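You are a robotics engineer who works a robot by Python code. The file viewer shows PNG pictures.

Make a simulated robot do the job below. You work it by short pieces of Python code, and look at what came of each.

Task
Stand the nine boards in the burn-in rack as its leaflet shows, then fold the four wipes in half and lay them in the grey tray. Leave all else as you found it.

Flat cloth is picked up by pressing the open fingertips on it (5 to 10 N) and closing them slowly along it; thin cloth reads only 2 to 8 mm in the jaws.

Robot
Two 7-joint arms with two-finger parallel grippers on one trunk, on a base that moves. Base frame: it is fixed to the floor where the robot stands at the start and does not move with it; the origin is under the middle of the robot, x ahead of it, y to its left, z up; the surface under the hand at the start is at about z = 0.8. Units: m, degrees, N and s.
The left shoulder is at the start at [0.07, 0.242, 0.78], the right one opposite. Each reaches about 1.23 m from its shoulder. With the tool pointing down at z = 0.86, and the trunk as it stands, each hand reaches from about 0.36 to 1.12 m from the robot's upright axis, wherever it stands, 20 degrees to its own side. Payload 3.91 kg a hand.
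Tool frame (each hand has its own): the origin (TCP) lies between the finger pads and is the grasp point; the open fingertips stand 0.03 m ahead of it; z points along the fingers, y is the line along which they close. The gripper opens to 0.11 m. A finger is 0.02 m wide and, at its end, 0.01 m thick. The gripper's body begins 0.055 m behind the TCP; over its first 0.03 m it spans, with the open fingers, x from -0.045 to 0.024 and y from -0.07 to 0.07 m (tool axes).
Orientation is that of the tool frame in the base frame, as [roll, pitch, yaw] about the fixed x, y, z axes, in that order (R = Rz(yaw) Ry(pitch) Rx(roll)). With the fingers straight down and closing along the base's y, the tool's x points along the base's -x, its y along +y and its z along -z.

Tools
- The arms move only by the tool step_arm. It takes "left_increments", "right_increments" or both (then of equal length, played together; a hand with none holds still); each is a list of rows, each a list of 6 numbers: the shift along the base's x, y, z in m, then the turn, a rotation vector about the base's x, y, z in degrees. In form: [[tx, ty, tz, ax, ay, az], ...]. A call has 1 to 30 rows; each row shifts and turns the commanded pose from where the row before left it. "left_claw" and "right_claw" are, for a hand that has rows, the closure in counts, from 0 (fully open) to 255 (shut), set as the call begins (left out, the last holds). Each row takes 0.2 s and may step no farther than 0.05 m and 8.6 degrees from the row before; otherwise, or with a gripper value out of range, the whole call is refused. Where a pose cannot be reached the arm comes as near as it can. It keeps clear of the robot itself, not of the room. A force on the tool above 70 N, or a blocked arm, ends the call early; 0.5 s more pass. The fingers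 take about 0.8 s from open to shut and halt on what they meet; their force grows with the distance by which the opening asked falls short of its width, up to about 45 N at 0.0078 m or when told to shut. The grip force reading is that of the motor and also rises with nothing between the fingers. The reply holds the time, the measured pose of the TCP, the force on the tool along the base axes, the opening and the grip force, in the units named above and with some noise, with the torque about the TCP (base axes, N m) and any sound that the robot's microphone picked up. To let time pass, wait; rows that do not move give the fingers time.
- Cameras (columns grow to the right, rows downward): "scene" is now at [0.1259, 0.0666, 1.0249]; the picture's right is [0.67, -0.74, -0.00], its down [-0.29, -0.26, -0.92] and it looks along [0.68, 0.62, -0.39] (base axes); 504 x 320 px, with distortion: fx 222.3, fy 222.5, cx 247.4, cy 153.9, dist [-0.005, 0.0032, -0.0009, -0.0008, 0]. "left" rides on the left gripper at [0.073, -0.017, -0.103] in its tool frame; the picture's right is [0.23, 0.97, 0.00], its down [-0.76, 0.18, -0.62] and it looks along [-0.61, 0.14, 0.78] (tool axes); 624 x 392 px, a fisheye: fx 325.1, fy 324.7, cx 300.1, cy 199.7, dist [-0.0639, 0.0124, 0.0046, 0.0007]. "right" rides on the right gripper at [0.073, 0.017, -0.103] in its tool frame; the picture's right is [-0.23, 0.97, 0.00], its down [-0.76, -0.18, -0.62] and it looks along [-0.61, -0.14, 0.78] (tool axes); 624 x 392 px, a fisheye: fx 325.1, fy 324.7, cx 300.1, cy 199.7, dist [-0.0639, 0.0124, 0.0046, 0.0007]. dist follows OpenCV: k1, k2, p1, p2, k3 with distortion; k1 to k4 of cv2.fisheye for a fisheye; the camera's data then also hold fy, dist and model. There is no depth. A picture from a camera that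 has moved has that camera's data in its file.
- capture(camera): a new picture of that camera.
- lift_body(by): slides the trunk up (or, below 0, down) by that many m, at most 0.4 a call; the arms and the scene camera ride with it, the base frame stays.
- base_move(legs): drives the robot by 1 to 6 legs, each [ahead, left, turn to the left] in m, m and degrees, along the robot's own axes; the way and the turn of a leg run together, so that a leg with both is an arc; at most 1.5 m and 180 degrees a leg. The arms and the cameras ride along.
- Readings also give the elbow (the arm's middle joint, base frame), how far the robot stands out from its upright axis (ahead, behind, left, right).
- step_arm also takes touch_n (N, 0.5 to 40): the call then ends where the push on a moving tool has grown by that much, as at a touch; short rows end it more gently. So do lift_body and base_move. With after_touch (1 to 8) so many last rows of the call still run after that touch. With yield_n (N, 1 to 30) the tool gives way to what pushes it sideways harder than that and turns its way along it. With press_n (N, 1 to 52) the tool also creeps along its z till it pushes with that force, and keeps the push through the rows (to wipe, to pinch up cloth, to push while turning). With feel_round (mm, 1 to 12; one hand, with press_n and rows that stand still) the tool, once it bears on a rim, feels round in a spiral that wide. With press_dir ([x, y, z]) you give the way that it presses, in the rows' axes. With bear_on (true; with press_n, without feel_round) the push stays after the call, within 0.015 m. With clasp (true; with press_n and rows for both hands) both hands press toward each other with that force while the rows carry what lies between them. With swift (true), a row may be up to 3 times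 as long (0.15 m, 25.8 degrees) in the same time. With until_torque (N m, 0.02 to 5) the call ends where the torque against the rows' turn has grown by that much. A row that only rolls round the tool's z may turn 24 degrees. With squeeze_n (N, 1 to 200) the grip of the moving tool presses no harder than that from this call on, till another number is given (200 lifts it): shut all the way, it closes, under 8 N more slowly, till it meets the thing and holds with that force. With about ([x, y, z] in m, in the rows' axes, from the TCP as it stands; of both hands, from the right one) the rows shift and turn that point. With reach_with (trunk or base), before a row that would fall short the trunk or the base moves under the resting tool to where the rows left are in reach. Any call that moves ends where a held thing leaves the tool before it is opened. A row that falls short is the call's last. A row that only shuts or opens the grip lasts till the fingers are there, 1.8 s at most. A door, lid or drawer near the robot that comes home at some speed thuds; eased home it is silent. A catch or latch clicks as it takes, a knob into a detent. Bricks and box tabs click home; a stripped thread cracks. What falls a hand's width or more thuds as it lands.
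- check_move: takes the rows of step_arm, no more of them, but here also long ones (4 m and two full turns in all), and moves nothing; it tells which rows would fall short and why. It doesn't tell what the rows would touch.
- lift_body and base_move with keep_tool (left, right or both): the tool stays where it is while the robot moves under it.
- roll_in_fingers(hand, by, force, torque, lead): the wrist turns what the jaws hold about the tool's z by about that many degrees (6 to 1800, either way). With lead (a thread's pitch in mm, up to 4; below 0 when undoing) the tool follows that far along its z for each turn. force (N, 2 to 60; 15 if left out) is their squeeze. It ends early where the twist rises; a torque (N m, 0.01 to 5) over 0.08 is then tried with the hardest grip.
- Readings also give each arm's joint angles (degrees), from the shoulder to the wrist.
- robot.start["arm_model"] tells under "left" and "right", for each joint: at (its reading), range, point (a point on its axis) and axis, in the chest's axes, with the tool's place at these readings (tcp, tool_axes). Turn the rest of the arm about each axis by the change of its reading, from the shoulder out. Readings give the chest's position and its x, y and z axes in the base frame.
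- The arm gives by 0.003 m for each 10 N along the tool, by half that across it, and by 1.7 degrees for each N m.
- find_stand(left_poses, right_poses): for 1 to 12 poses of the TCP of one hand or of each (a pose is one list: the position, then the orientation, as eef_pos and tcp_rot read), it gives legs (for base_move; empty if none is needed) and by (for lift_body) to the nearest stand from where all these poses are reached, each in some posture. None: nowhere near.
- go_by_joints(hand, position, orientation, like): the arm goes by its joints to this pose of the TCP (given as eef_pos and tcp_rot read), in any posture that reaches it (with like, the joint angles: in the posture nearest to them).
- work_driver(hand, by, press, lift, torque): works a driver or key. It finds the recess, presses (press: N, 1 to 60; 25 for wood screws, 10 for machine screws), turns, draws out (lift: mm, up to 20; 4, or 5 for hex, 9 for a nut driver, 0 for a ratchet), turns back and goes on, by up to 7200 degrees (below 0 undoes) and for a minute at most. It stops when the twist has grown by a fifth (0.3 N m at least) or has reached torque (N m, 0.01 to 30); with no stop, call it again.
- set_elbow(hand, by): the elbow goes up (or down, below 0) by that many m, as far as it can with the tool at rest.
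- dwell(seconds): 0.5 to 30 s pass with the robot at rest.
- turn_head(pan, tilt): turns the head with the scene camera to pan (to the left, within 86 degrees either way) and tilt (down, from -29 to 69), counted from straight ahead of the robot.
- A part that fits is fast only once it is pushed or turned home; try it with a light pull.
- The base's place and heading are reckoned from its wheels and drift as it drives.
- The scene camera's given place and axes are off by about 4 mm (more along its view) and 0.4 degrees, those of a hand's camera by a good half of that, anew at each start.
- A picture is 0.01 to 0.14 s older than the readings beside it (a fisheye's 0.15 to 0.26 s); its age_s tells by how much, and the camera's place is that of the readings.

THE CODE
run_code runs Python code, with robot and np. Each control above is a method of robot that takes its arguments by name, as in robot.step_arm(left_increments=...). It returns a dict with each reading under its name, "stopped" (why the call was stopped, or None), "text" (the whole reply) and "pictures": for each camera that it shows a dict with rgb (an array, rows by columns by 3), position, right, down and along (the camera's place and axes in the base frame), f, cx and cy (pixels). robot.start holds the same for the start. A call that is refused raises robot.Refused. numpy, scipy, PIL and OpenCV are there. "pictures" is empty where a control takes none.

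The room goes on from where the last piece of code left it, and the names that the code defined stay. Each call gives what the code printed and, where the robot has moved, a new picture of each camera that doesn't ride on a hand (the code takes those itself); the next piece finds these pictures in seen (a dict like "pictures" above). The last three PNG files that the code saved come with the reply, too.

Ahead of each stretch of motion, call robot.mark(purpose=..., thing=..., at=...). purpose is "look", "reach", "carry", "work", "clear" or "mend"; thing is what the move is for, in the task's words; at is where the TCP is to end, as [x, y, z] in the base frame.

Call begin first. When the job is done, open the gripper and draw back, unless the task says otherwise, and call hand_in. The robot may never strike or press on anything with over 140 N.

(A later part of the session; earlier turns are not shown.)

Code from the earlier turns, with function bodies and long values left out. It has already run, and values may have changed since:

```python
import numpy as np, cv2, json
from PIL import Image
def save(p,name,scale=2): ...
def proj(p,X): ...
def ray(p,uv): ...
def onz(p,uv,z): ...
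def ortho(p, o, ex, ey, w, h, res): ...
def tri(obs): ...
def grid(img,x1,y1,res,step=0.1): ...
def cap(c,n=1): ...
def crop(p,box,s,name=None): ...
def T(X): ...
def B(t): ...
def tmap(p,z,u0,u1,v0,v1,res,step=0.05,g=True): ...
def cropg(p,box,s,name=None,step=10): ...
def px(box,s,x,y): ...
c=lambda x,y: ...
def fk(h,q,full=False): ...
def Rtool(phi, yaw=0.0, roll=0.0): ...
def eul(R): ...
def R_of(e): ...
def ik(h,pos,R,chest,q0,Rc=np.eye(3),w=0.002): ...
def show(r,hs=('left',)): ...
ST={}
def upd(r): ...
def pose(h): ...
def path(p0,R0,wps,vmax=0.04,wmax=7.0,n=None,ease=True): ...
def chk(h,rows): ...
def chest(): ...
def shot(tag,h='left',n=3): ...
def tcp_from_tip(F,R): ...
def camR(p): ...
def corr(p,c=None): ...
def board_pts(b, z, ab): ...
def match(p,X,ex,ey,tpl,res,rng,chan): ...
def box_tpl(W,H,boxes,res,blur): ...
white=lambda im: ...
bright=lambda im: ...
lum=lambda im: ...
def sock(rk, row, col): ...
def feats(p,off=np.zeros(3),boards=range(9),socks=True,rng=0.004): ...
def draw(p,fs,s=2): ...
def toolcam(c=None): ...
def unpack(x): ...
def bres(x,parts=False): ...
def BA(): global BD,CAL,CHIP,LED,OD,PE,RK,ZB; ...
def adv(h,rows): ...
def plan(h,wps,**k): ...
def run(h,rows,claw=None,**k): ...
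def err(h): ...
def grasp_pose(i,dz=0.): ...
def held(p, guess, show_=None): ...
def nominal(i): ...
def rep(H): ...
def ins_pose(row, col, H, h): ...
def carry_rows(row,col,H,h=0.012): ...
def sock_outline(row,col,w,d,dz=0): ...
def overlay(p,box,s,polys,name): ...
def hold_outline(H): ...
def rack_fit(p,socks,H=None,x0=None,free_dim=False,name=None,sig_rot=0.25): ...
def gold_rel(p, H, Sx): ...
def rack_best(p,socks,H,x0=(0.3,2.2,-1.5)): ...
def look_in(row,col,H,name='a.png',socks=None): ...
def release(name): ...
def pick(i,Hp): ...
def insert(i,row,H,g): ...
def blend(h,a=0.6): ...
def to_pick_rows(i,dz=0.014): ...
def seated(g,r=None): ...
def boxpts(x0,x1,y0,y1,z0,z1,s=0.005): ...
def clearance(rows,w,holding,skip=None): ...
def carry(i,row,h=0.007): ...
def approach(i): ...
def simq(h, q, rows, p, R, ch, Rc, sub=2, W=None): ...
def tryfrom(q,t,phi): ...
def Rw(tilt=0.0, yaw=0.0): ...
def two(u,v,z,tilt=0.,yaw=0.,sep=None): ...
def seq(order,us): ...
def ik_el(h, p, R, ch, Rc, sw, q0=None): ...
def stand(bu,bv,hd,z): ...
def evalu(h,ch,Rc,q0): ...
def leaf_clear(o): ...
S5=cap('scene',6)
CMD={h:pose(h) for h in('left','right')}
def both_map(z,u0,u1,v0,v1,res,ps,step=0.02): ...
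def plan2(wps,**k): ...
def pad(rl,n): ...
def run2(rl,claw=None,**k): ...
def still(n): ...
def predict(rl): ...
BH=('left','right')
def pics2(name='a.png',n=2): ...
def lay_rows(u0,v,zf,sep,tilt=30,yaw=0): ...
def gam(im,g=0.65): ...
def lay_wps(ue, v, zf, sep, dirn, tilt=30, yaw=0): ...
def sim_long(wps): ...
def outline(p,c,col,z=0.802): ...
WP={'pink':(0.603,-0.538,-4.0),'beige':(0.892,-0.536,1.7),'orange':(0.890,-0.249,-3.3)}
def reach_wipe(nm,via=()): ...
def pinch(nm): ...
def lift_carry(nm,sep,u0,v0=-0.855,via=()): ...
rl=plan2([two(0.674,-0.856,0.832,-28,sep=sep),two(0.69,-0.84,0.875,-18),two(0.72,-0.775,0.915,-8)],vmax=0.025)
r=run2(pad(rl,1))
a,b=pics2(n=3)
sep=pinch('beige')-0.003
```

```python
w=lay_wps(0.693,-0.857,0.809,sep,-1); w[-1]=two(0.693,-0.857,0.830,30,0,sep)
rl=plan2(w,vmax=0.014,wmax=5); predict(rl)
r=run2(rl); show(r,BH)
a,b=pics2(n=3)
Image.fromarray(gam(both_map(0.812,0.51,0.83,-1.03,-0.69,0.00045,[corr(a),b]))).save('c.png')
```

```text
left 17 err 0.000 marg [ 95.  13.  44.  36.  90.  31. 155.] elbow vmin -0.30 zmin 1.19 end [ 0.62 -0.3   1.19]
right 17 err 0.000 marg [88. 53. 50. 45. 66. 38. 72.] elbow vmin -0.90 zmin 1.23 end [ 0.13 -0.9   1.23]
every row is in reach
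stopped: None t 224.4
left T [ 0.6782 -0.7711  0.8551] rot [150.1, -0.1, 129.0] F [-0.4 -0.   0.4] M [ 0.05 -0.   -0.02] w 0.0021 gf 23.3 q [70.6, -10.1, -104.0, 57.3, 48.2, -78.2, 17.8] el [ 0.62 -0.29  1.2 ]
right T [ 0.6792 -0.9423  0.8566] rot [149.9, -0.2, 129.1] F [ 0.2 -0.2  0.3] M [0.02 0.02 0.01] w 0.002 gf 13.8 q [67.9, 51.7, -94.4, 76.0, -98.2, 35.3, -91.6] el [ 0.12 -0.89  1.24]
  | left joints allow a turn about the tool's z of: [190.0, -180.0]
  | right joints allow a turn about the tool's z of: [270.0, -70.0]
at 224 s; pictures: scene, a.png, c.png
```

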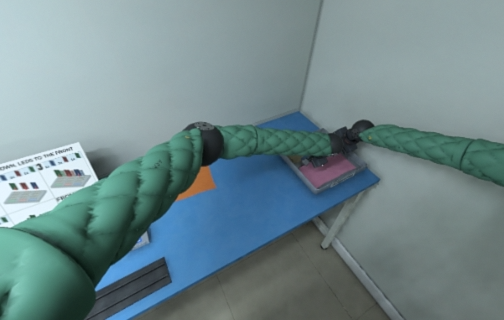

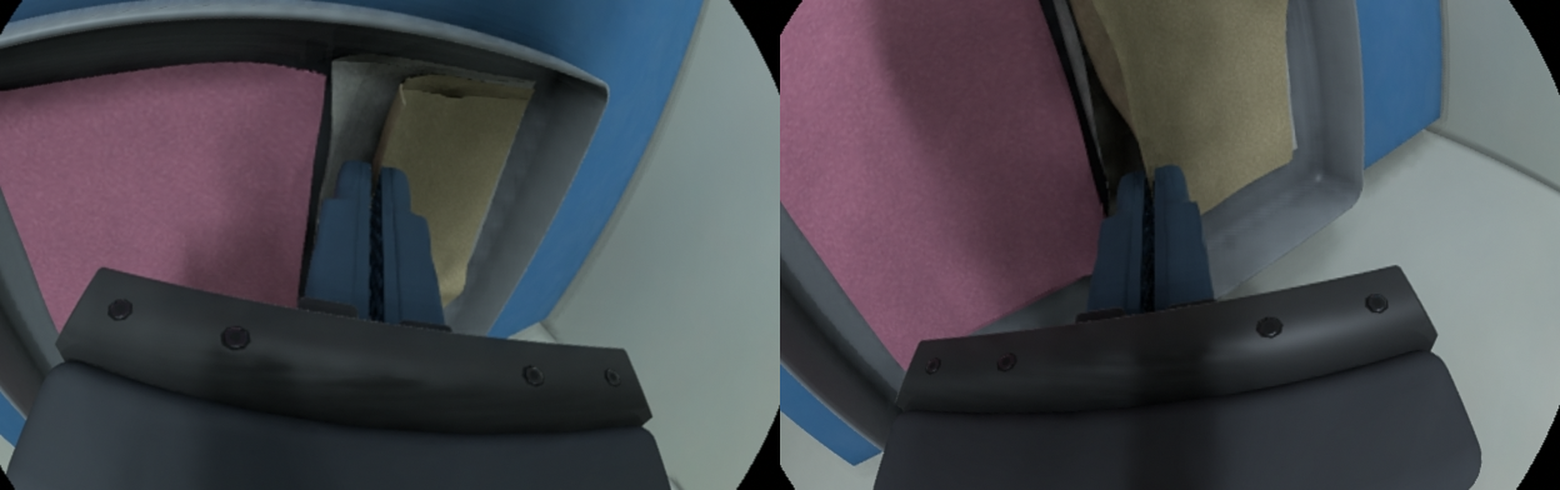

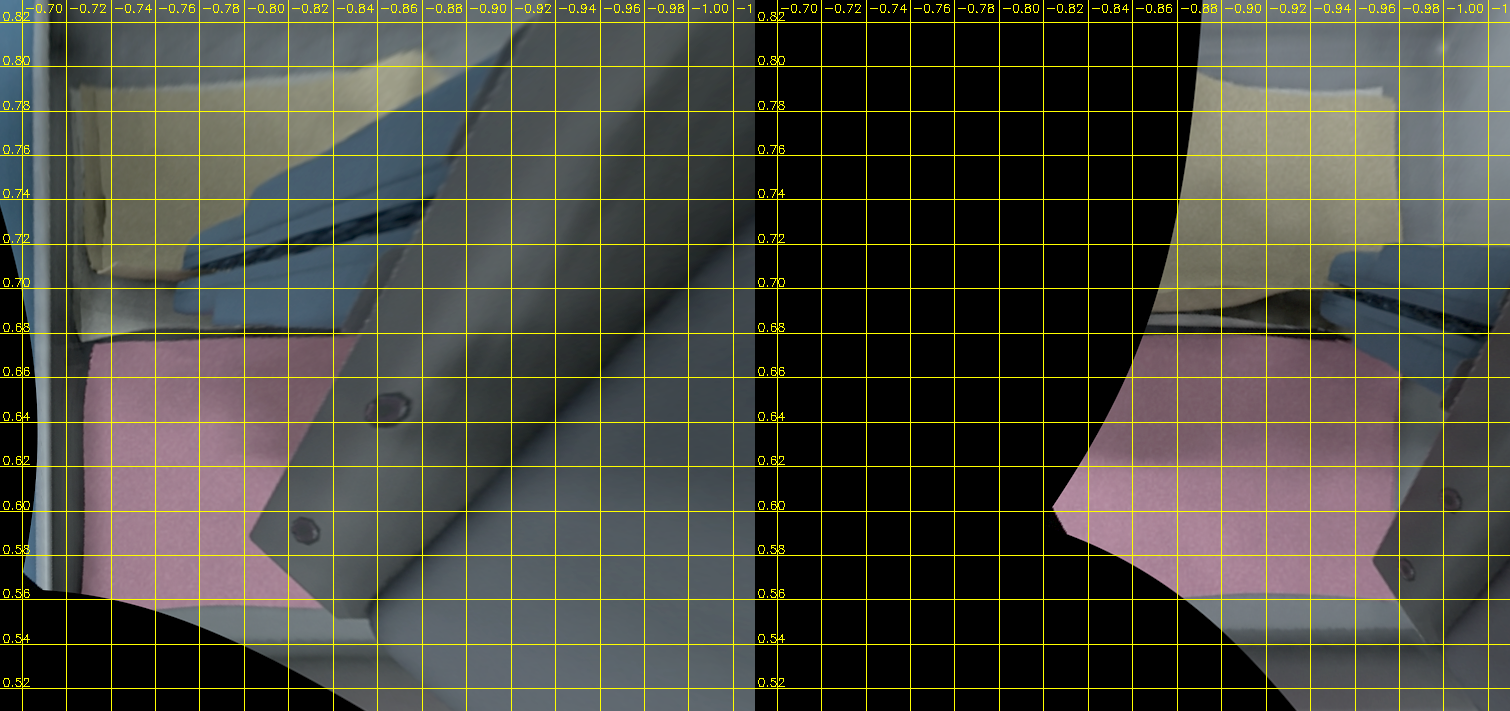

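```python
robot.mark(purpose='clear',thing='beige wipe',at=two(0.66,-0.84,0.885,22)['left'][0].tolist())
r=run2(still(1),claw=218); show(r,BH)
rl=plan2([two(0.673,-0.856,0.842,29,sep=sep),two(0.665,-0.84,0.885,20),two(0.69,-0.75,0.93,8)],vmax=0.025); predict(rl)
r=run2(pad(rl,1),); show(r,BH)
a,b=pics2(n=3); crop(cap('scene',4),(260,100,380,210),8,'b.png')
Image.fromarray(gam(both_map(0.812,0.51,0.83,-1.03,-0.69,0.00045,[corr(a),b]))).save('c.png')
```

```text
stopped: None t 225.0
left T [ 0.6786 -0.7712  0.8551] rot [150.1, -0.2, 129.0] F [0.3 0.5 0.1] M [-0.01 -0.02 -0.02] w 0.0159 gf 0.0 q [70.5, -10.1, -104.0, 57.2, 48.2, -78.2, 17.7] el [ 0.62 -0.29  1.2 ]
right T [ 0.6788 -0.941   0.856 ] rot [150.1, 0.1, 129.0] F [ 0.9 -0.1  0.8] M [-0.02  0.01  0.  ] w 0.0159 gf 0.1 q [68.1, 51.7, -94.6, 76.2, -98.9, 35.5, -91.1] el [ 0.12 -0.89  1.24]
  | left joints allow a turn about the tool's z of: [190.0, -180.0]
  | right joints allow a turn about the tool's z of: [270.0, -70.0]
left 10 err 0.000 marg [ 97.  13.  43.  56.  98.  31. 153.] elbow vmin -0.30 zmin 1.20 end [ 0.72 -0.17  1.22]
right 10 err 0.000 marg [91. 70. 49. 59. 65. 50. 81.] elbow vmin -0.91 zmin 1.24 end [ 0.18 -0.9   1.3 ]
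every row is in reach
stopped: None t 227.5
left T [ 0.6866 -0.6611  0.9588] rot [172.0, -0.3, 129.0] F [ 0.2 -0.1  0.6] M [ 0.01 -0.01  0.  ] w 0.0159 gf 0.1 q [73.4, 7.2, -92.0, 79.7, 66.0, -84.8, 12.5] el [ 0.72 -0.16  1.22]
right T [ 0.6882 -0.8358  0.9591] rot [171.9, -0.2, 129.2] F [-0.5 -0.3  0.1] M [ 0.01 -0.02 -0.02] w 0.0159 gf 0.0 q [79.6, 47.9, -98.6, 85.9, -98.1, 65.1, -78.0] el [ 0.18 -0.88  1.31]
  | left joints allow a turn about the tool's z of: [180.0, -190.0]
  | right joints allow a turn about the tool's z of: [250.0, -90.0]
at 228 s; pictures: scene, a.png, b.png, c.png
```

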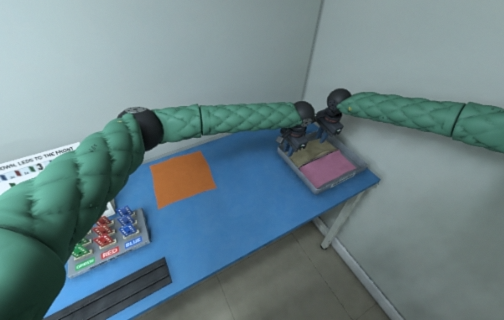

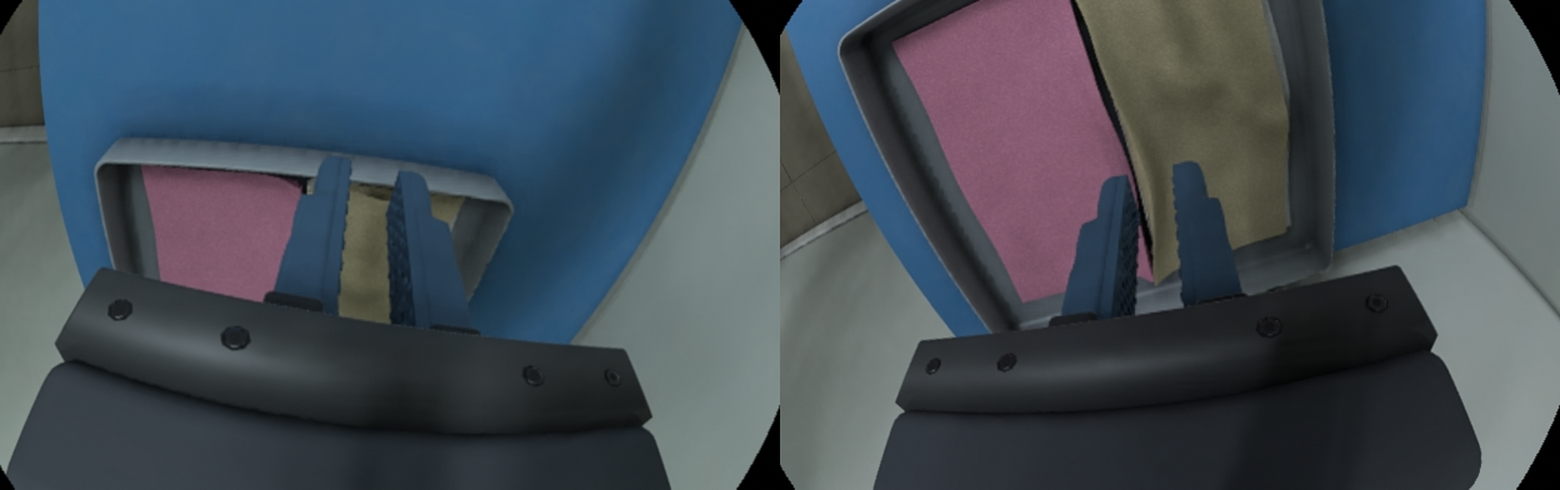

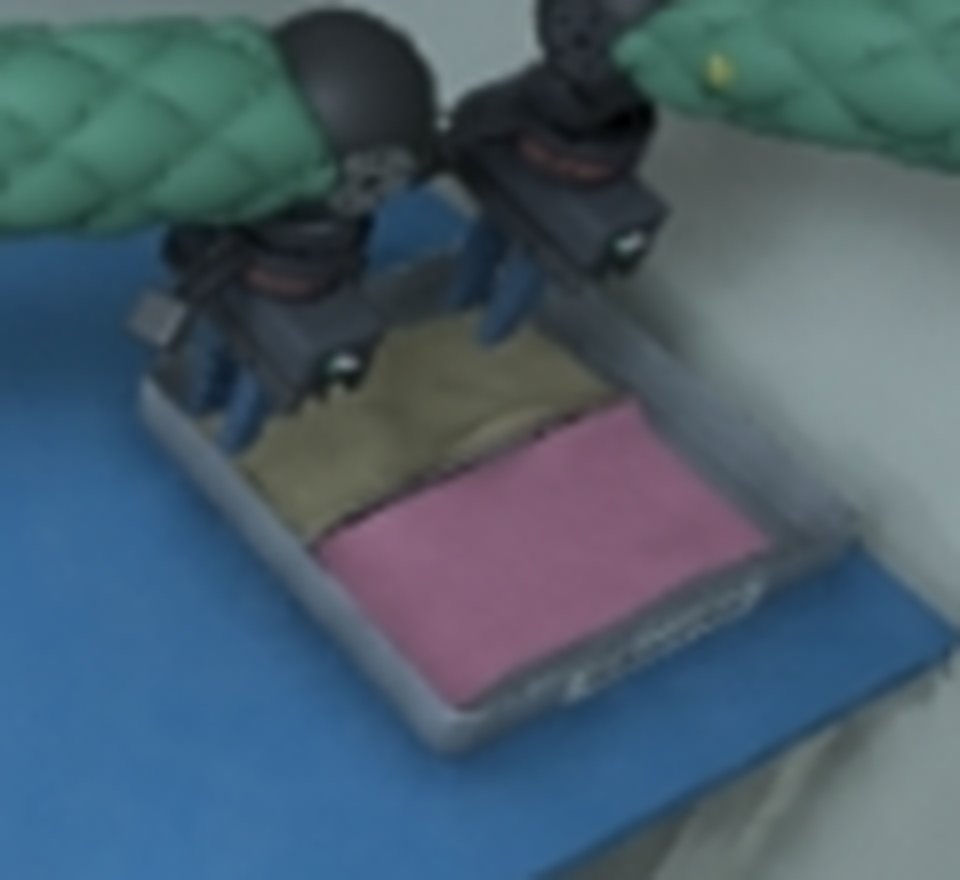

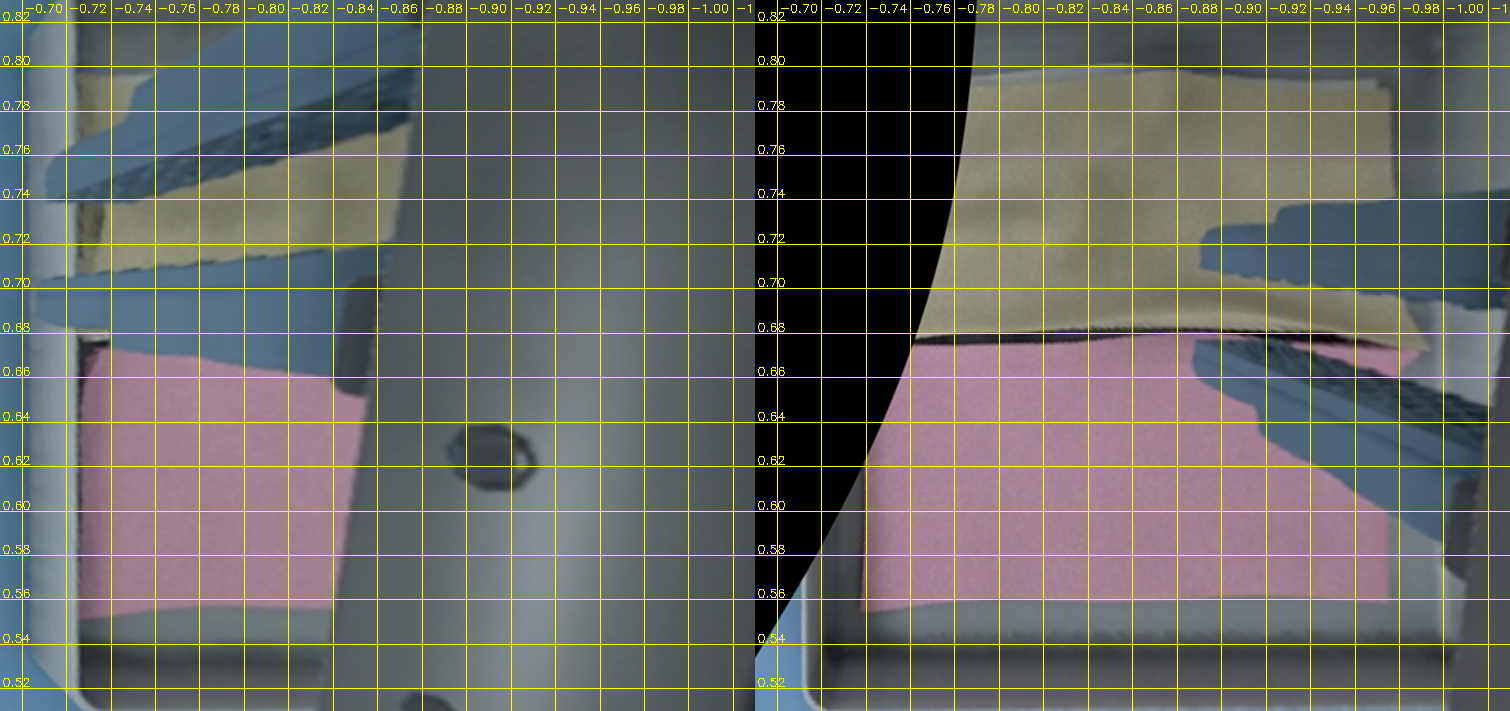

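```python
def leaf_clear(o):
    d=9
    Lp=np.array([[0.822+0.153*s,v,0.80+0.268*s] for s in np.linspace(0,1,10) for v in np.linspace(0.04,0.48,14)])
    for a in o:
        for s in np.linspace(0,1,14): d=min(d,np.linalg.norm(Lp-(a[1]*s+a[2]*(1-s)),axis=1).min())
    return d
u,v,yw=WP['orange']
via=[two(0.82,-0.45,0.915,2,-2)]
w=lay_wps(0.654,-0.853,0.809,0.172,1,tilt=27)
sim_long(via+[two(u,v,0.80,0,yw),two(u,v,0.97,0,yw),two(0.565,-0.855,0.975)]+w)
ch,Rc=chest(); rl=plan2(via+[two(u,v,0.80,0,yw)],vmax=0.04); lc=leaf_clear(simq('left',ST['left_joint angles'],rl['left'],*CMD['left'],ch,Rc)); print(lc)
assert lc>0.11
reach_wipe('orange',via)
```

```text
left err 0.000 marg [ 96.  10.  54.  29.  74.  29. 151.] elbow vmin -0.316 zmin 1.16 leaflet 0.14
right err 0.000 marg [87. 23. 42. 44. 62. 25. 72.] elbow vmin -0.921 zmin 1.19 leaflet 0.38
0.1437996790924541
left 17 err 0.000 marg [ 97.  32.  54.  45.  90.  31. 151.] elbow vmin -0.16 zmin 1.22 end [0.72 0.26 1.23]
right 17 err 0.000 marg [90. 23. 45. 58. 62. 41. 95.] elbow vmin -0.89 zmin 1.20 end [ 0.49 -0.59  1.2 ]
every row is in reach
stopped: None t 232.3
left T [ 0.8937 -0.1633  0.8388] rot [-179.8, 0.1, 125.8] F [-0.7  0.1 -0.2] M [0.03 0.   0.02] w 0.0488 gf 0.1 q [64.2, 53.6, -92.2, 95.3, 71.2, -68.7, -19.7] el [0.72 0.27 1.23]
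right T [ 0.8835 -0.3367  0.8393] rot [-180.0, 0.3, 125.8] F [ 0.6 -0.4  0.3] M [0.   0.04 0.01] w 0.0489 gf 0.2 q [71.9, 1.6, -101.9, 63.7, -102.1, 71.0, -48.7] el [ 0.48 -0.6   1.21]
  | left joints allow a turn about the tool's z of: [150.0, -200.0]
  | right joints allow a turn about the tool's z of: [230.0, -120.0]
at 232 s; pictures: scene, a.png, c.png
```

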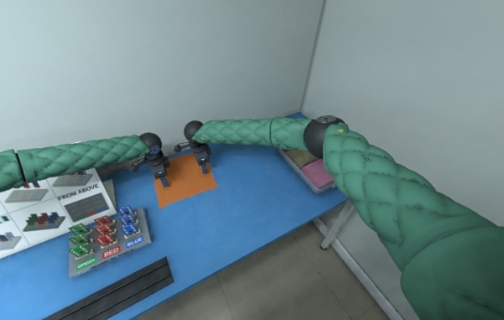

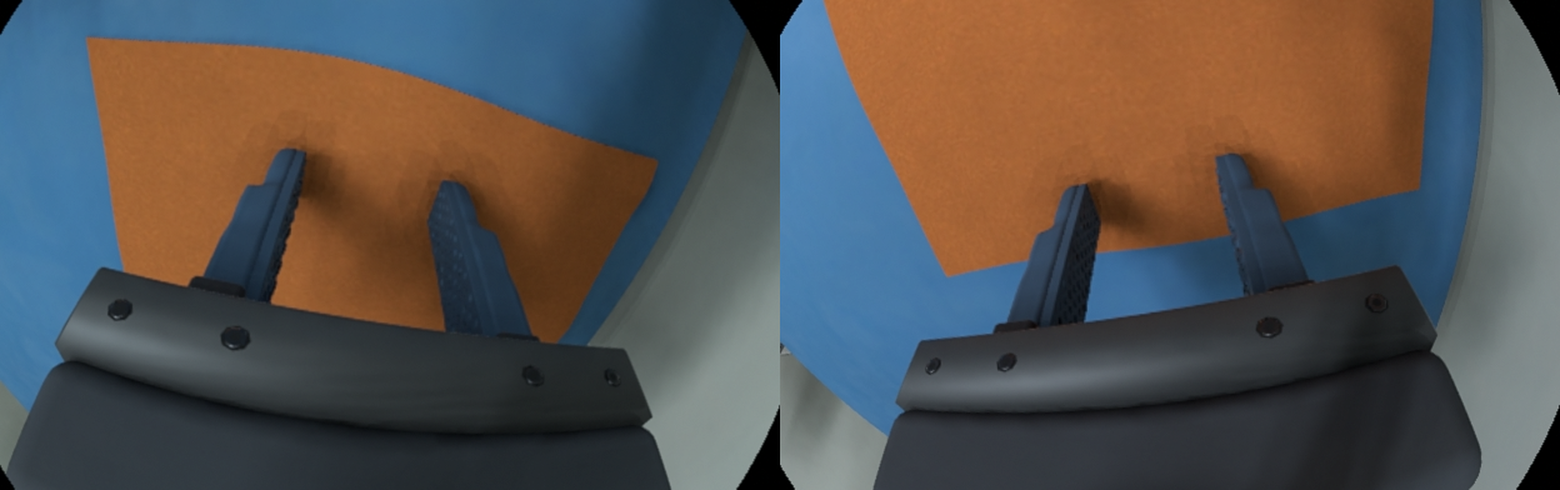

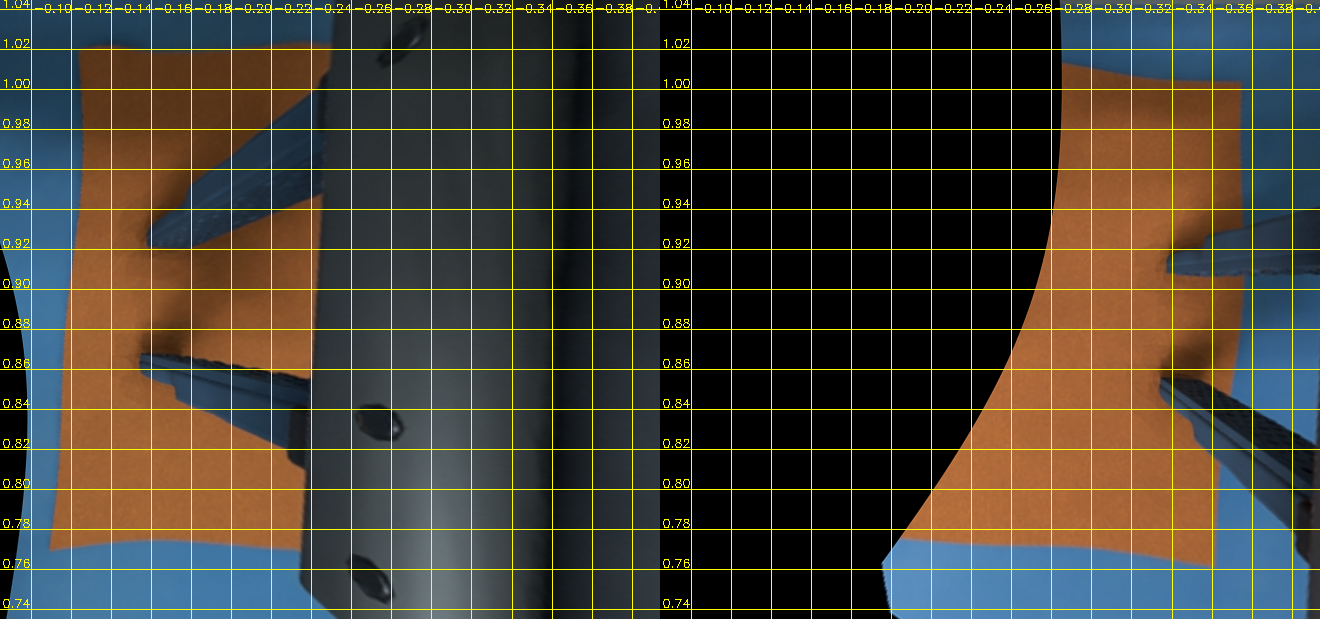

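```python
sep=pinch('orange')-0.003; print(sep)
lift_carry('orange',sep,0.57)
```

```text
stopped: None t 233.7
left T [ 0.895  -0.1623  0.8305] rot [-179.9, 0.2, 125.8] F [-2.  -0.8  7.2] M [0.01 0.03 0.  ] w 0.0489 gf 0.0 q [63.7, 53.2, -92.2, 94.3, 71.1, -68.1, -20.1] el [0.72 0.27 1.22]
right T [ 0.884  -0.336   0.8317] rot [-179.9, 0.3, 126.0] F [ 0.7 -2.1  8.9] M [-0.02  0.03  0.01] w 0.0489 gf 0.0 q [71.3, 1.1, -102.1, 62.4, -102.2, 70.5, -49.3] el [ 0.48 -0.59  1.2 ]
  | left joints allow a turn about the tool's z of: [150.0, -200.0]
  | right joints allow a turn about the tool's z of: [230.0, -120.0]
stopped: None t 238.7
left T [ 0.8952 -0.1625  0.8305] rot [-179.9, 0.3, 125.9] F [-2.   2.1  8.1] M [0.12 0.03 0.01] w 0.0018 gf 25.3 q [63.5, 53.2, -91.8, 94.3, 71.1, -68.1, -20.2] el [0.72 0.27 1.22]
right T [ 0.8847 -0.3361  0.8303] rot [-179.8, 0.2, 126.1] F [0.8 0.1 5.8] M [ 0.01 -0.02  0.01] w 0.0021 gf 14.6 q [71.3, 1.1, -102.1, 62.5, -102.1, 70.7, -49.5] el [ 0.48 -0.59  1.2 ]
  | left joints allow a turn about the tool's z of: [150.0, -200.0]
  | right joints allow a turn about the tool's z of: [230.0, -120.0]
0.170954131885391
stopped: None t 240.9
left T [ 0.8938 -0.1635  0.9609] rot [180.0, -0.1, 125.9] F [-0.3  0.1 -0.6] M [-0.01 -0.    0.  ] w 0.0018 gf 24.9 q [70.4, 57.5, -88.4, 102.8, 75.5, -77.7, -18.5] el [0.72 0.3  1.28]
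right T [ 0.8854 -0.3369  0.9632] rot [-179.9, -0.1, 125.8] F [ 0.2 -0.4 -1.2] M [ 0.01 -0.01 -0.01] w 0.0021 gf 14.2 q [78.9, 4.6, -98.4, 72.3, -98.3, 77.6, -45.1] el [ 0.48 -0.63  1.27]
  | left joints allow a turn about the tool's z of: [150.0, -190.0]
  | right joints allow a turn about the tool's z of: [220.0, -120.0]
left 22 err 0.000 marg [ 96.  16.  58.  39.  87.  27. 154.] elbow vmin -0.28 zmin 1.23 end [ 0.66 -0.28  1.23]
right 22 err 0.000 marg [87. 28. 48. 50. 66. 36. 83.] elbow vmin -0.91 zmin 1.27 end [ 0.09 -0.91  1.33]
every row is in reach
stopped: None t 247.1
left T [ 0.5707 -0.7688  1.0049] rot [179.9, -0.1, 129.4] F [-1.3 -0.2  0.3] M [-0.02  0.03  0.01] w 0.0018 gf 25.2 q [73.9, -5.8, -88.5, 70.9, 73.2, -87.4, 15.1] el [ 0.65 -0.27  1.24]
right T [ 0.5704 -0.9406  1.0043] rot [179.7, -0.1, 129.0] F [0.3 0.1 0. ] M [ 0.01  0.01 -0.02] w 0.0021 gf 15.2 q [82.4, 59.0, -98.2, 88.4, -94.1, 74.6, -87.5] el [ 0.08 -0.91  1.34]
  | left joints allow a turn about the tool's z of: [180.0, -170.0]
  | right joints allow a turn about the tool's z of: [260.0, -80.0]
at 247 s; pictures: scene, c.png, a.png, b.png
```

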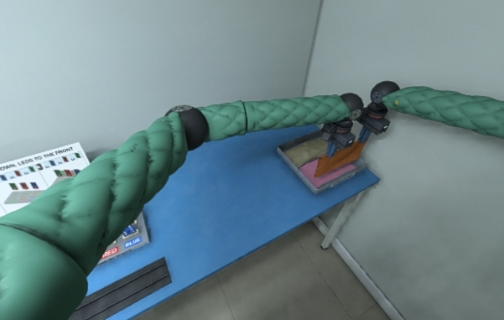

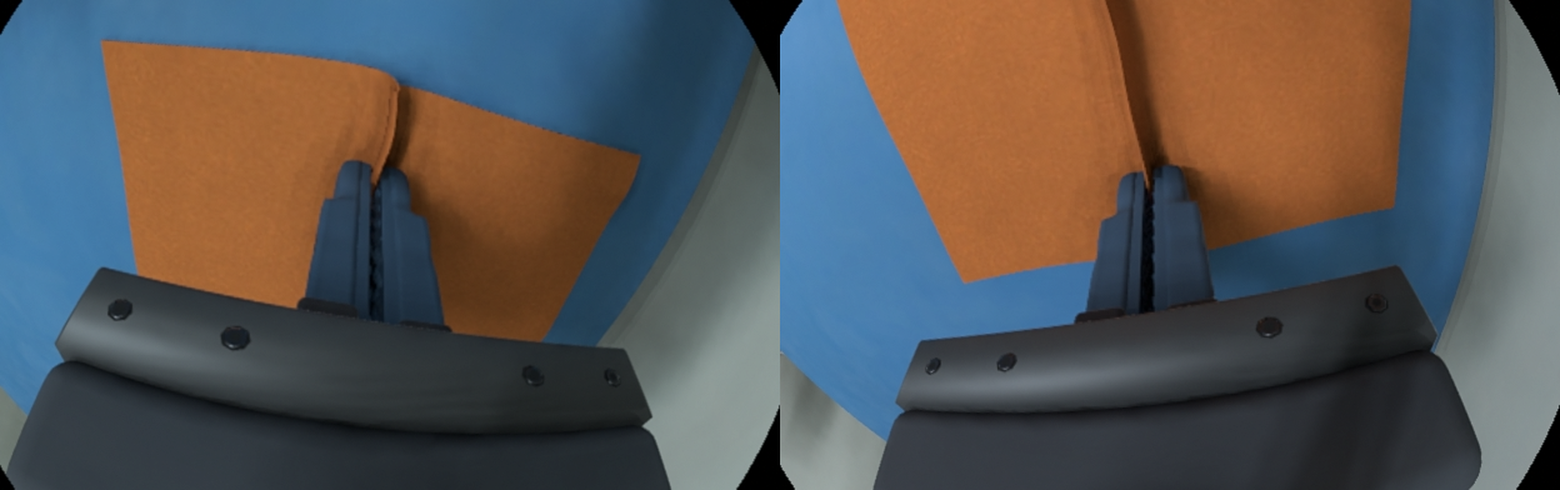

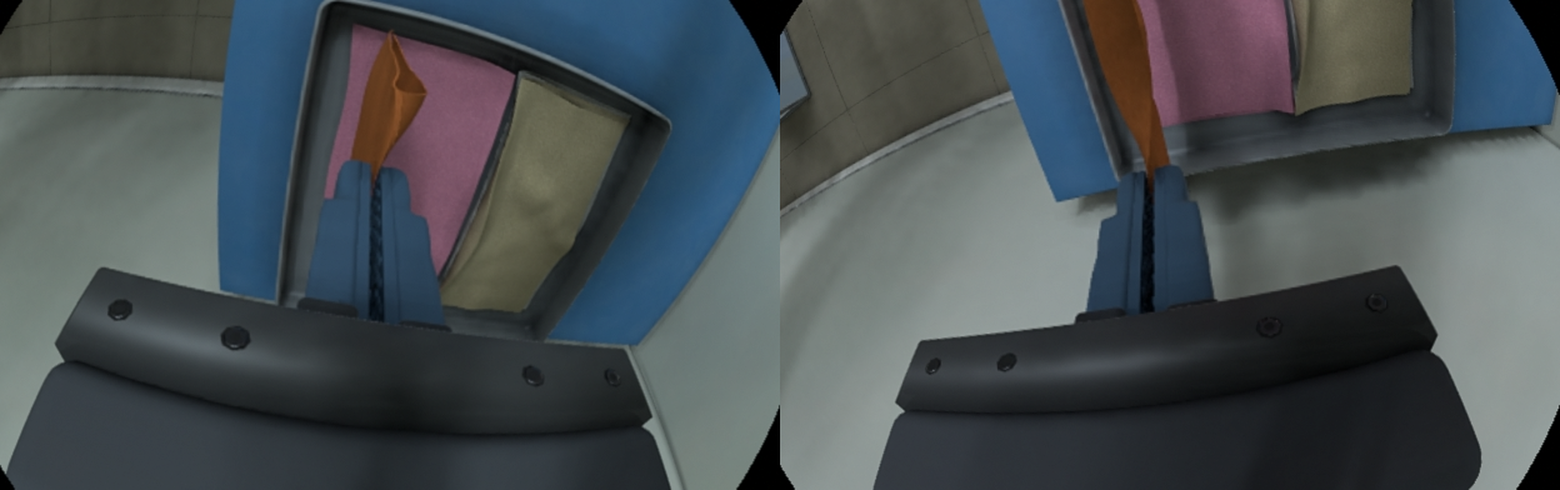

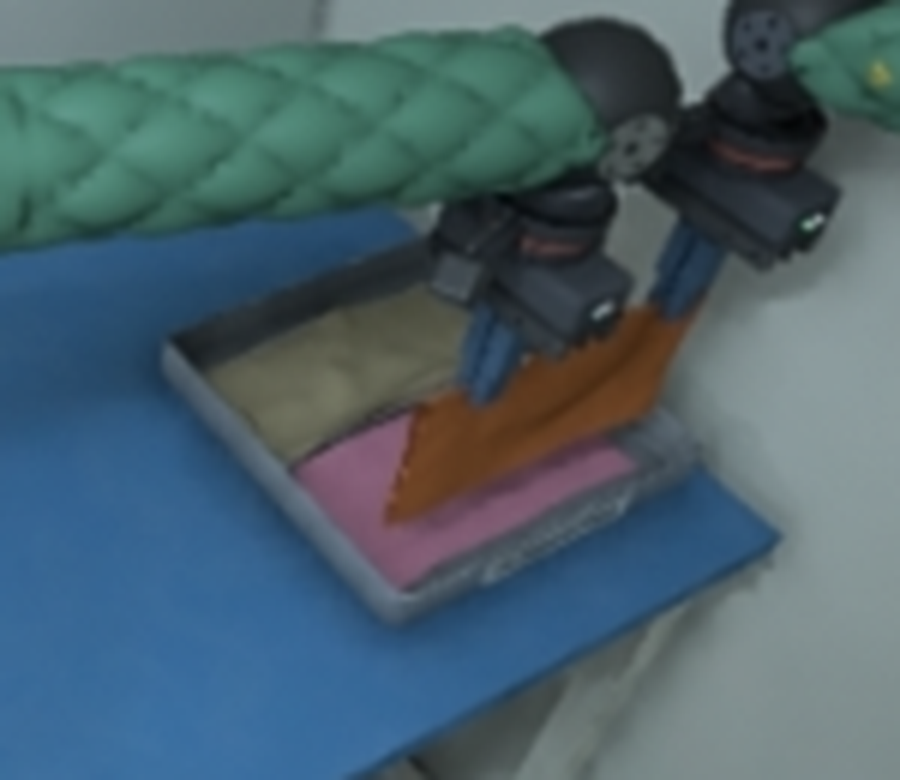

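```python
w=lay_wps(0.659,-0.856,0.809,sep,1,tilt=27); w[0]=two(0.558,-0.856,0.937,0,0,sep); w[1]=two(0.565,-0.856,0.909,-4,0,sep); w[-1]=two(0.659,-0.856,0.831,-27,0,sep)
rl=plan2(w,vmax=0.014,wmax=5); predict(rl)
r=run2(rl); show(r,BH)
a,b=pics2(n=3)
Image.fromarray(gam(both_map(0.812,0.51,0.83,-1.03,-0.69,0.00045,[corr(a),b]))).save('c.png')
```

```text
left 17 err 0.000 marg [ 97.   9.  57.  27.  75.  28. 150.] elbow vmin -0.32 zmin 1.16 end [ 0.58 -0.32  1.16]
right 17 err 0.000 marg [88. 52. 42. 43. 69. 24. 71.] elbow vmin -0.92 zmin 1.24 end [ 0.32 -0.81  1.24]
every row is in reach
stopped: None t 251.3
left T [ 0.6705 -0.7699  0.8574] rot [-153.2, 0.0, 128.8] F [ 0.1  0.4 -0.3] M [ 0.02 -0.05  0.  ] w 0.0018 gf 24.9 q [64.1, -12.9, -78.8, 32.9, 87.4, -85.6, -19.9] el [ 0.59 -0.31  1.16]
right T [ 0.6723 -0.9408  0.8592] rot [-153.0, 0.1, 129.4] F [0.7 0.2 0.9] M [-0.01  0.03 -0.02] w 0.0021 gf 14.4 q [75.2, 30.9, -104.8, 47.6, -89.7, 90.9, -99.8] el [ 0.31 -0.81  1.25]
  | left joints allow a turn about the tool's z of: [140.0, -190.0]
  | right joints allow a turn about the tool's z of: [270.0, -70.0]
at 251 s; pictures: scene, a.png, c.png
```

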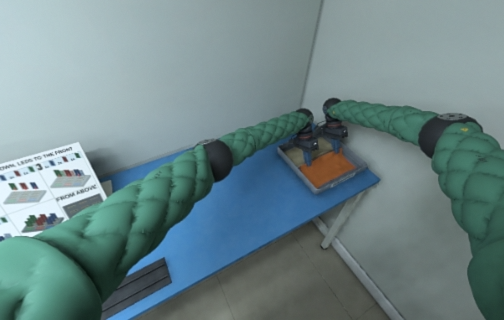

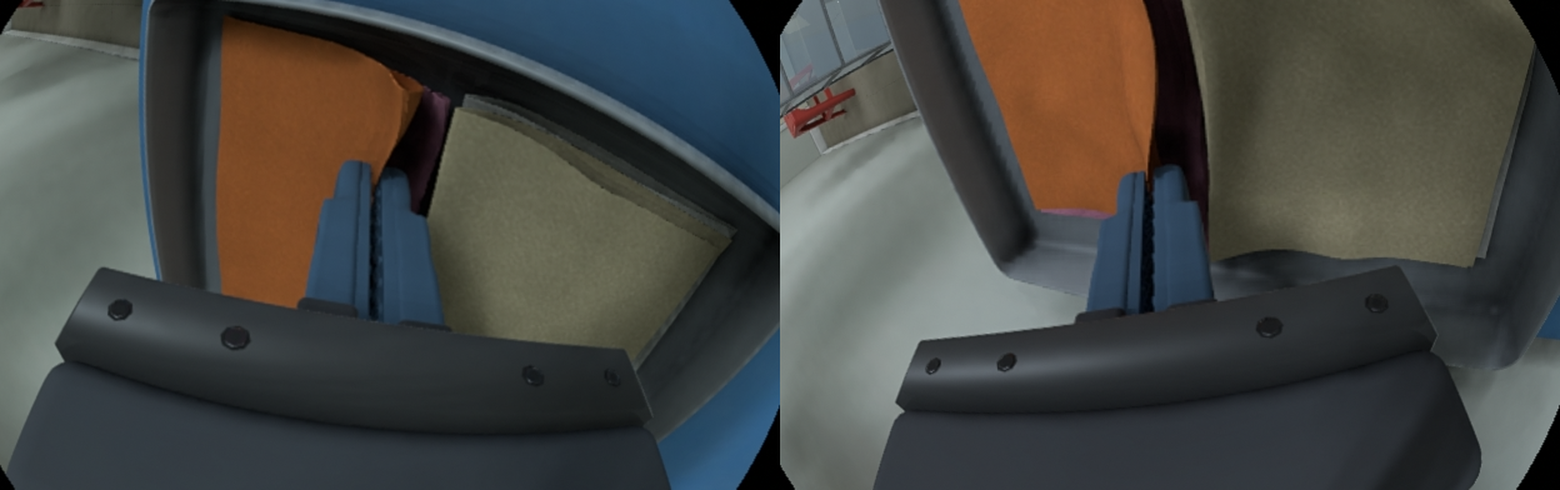

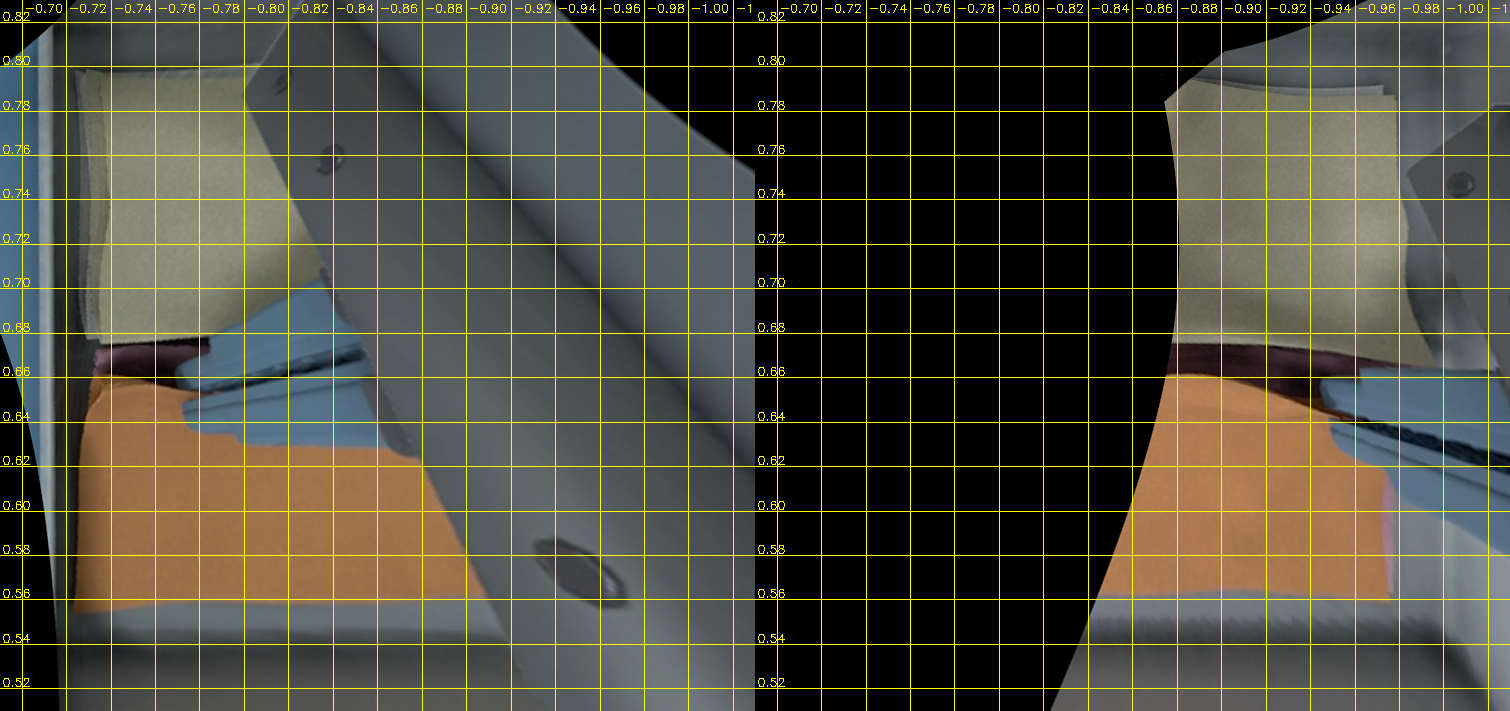

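```python
robot.mark(purpose='clear',thing='orange wipe',at=two(0.68,-0.66,1.03)['left'][0].tolist())
r=run2(still(1),claw=222); show(r,BH)
rl=plan2([two(0.673,-0.855,0.845,-25,sep=sep),two(0.685,-0.835,0.89,-15)],vmax=0.025,ease=False); predict(rl)
r=run2(rl)
rl=plan2([two(0.68,-0.66,1.03,0,sep=0.2)],vmax=0.04); predict(rl)
r=run2(pad(rl,2),claw=0); show(r,BH)
a,b=pics2(n=4); S9=cap('scene',6); crop(S9,(260,110,380,210),8,'b.png')
Image.fromarray(gam(tmap(b,0.812,0.50,0.85,-1.04,-0.68,0.0004,0.02))).save('c.png')
```

```text
stopped: None t 251.9
left T [ 0.6722 -0.7719  0.8566] rot [-153.1, -0.1, 128.8] F [0.5 0.4 0.8] M [-0.04 -0.02 -0.01] w 0.014 gf 0.1 q [64.1, -13.2, -78.7, 32.2, 87.5, -85.7, -20.2] el [ 0.59 -0.31  1.16]
right T [ 0.6728 -0.9408  0.8593] rot [-153.0, 0.0, 129.4] F [-0.7  0.6 -0.5] M [ 0.01  0.03 -0.01] w 0.014 gf 0.0 q [75.2, 30.8, -104.7, 47.5, -89.7, 91.0, -99.9] el [ 0.31 -0.81  1.25]
  | left joints allow a turn about the tool's z of: [140.0, -190.0]
  | right joints allow a turn about the tool's z of: [270.0, -70.0]
left 3 err 0.000 marg [102.  11.  65.  32.  77.  29. 153.] elbow vmin -0.31 zmin 1.17 end [ 0.65 -0.26  1.18]
right 3 err 0.000 marg [91. 53. 43. 45. 74. 25. 72.] elbow vmin -0.85 zmin 1.25 end [ 0.28 -0.85  1.28]
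every row is in reach
left 8 err 0.000 marg [ 95.  20.  62.  48.  82.  24. 158.] elbow vmin -0.25 zmin 1.19 end [ 0.77 -0.07  1.25]
right 8 err 0.000 marg [84. 61. 46. 51. 70. 31. 80.] elbow vmin -0.89 zmin 1.28 end [ 0.21 -0.89  1.34]
every row is in reach
stopped: None t 256.5
left T [ 0.68   -0.5602  1.0601] rot [179.8, 0.0, 129.0] F [ 0.1 -1.1  0.2] M [-0.03  0.01  0.01] w 0.1099 gf 0.0 q [76.0, 19.0, -85.7, 96.3, 76.0, -90.9, 14.6] el [ 0.76 -0.06  1.26]
right T [ 0.6795 -0.7591  1.0588] rot [-179.8, 0.0, 129.3] F [-0.4 -0.3  0.5] M [ 0.01  0.   -0.02] w 0.1098 gf 0.1 q [86.3, 46.5, -97.9, 94.2, -93.9, 79.5, -69.8] el [ 0.19 -0.89  1.35]
  | left joints allow a turn about the tool's z of: [180.0, -170.0]
  | right joints allow a turn about the tool's z of: [240.0, -100.0]
at 257 s; pictures: scene, a.png, b.png, c.png
```

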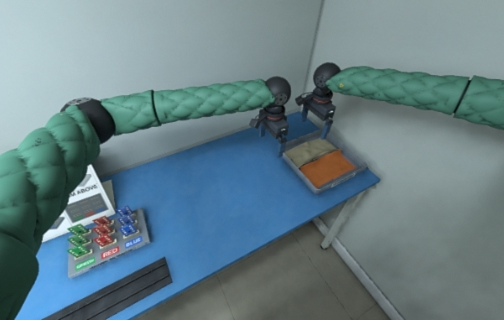

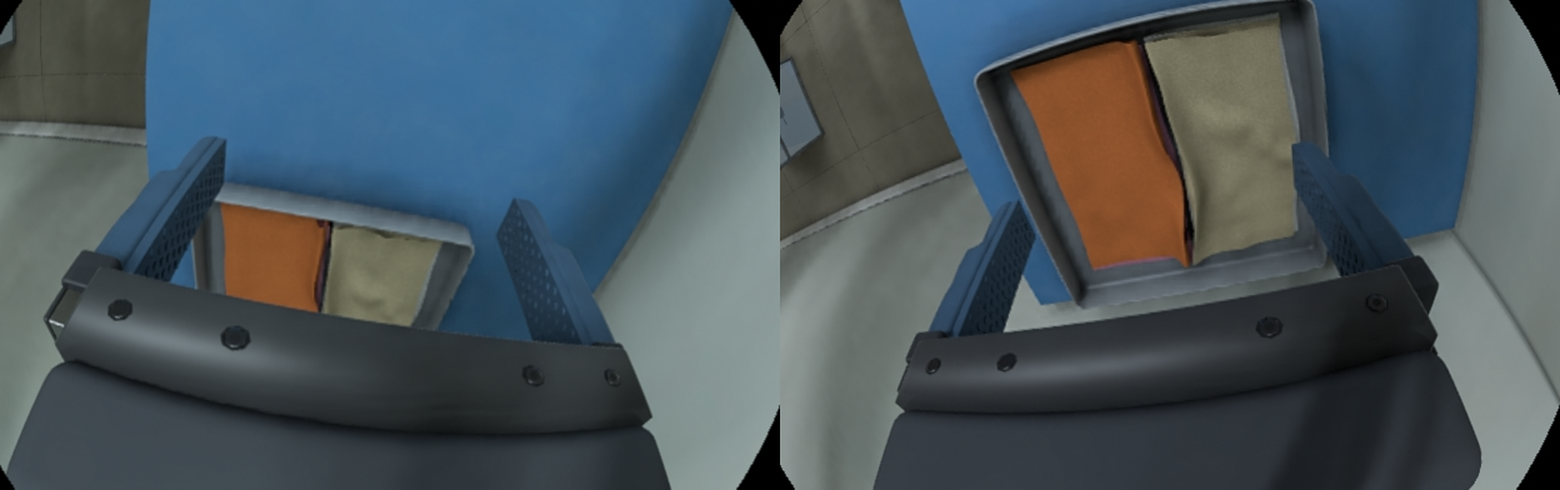

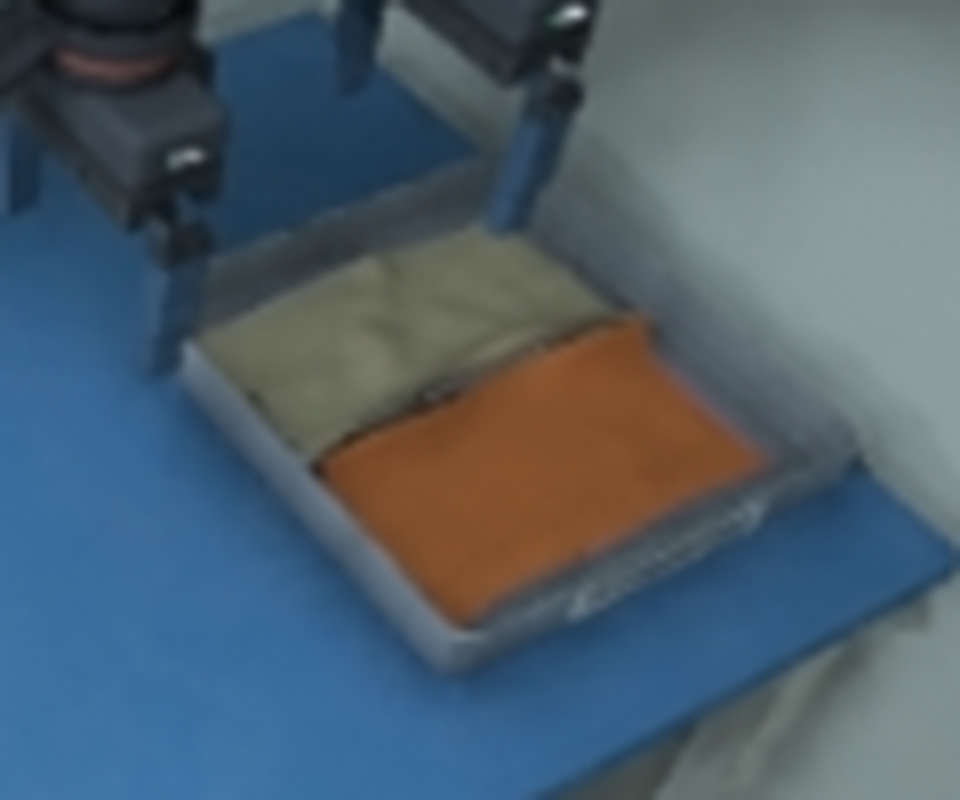

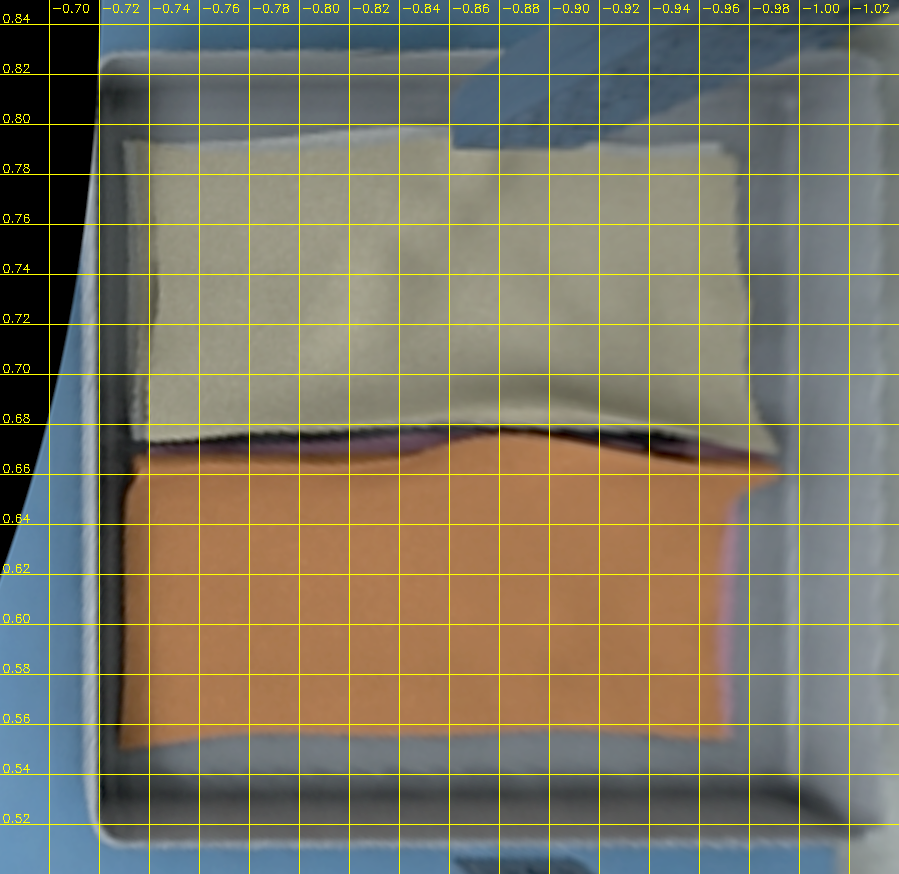

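```python
Image.fromarray(gam(np.array(crop(b,(170,0,440,240),5)),0.7)).save('a.png')
Image.fromarray(gam(np.array(crop(a,(160,140,390,275),6)),0.7)).save('b.png')
Image.fromarray(np.hstack([np.array(crop(S5,(30,170,190,320),5)),np.array(crop(S9,(30,170,190,320),5))])).save('c.png')
```

```text
at 257 s; pictures: a.png, b.png, c.png
```

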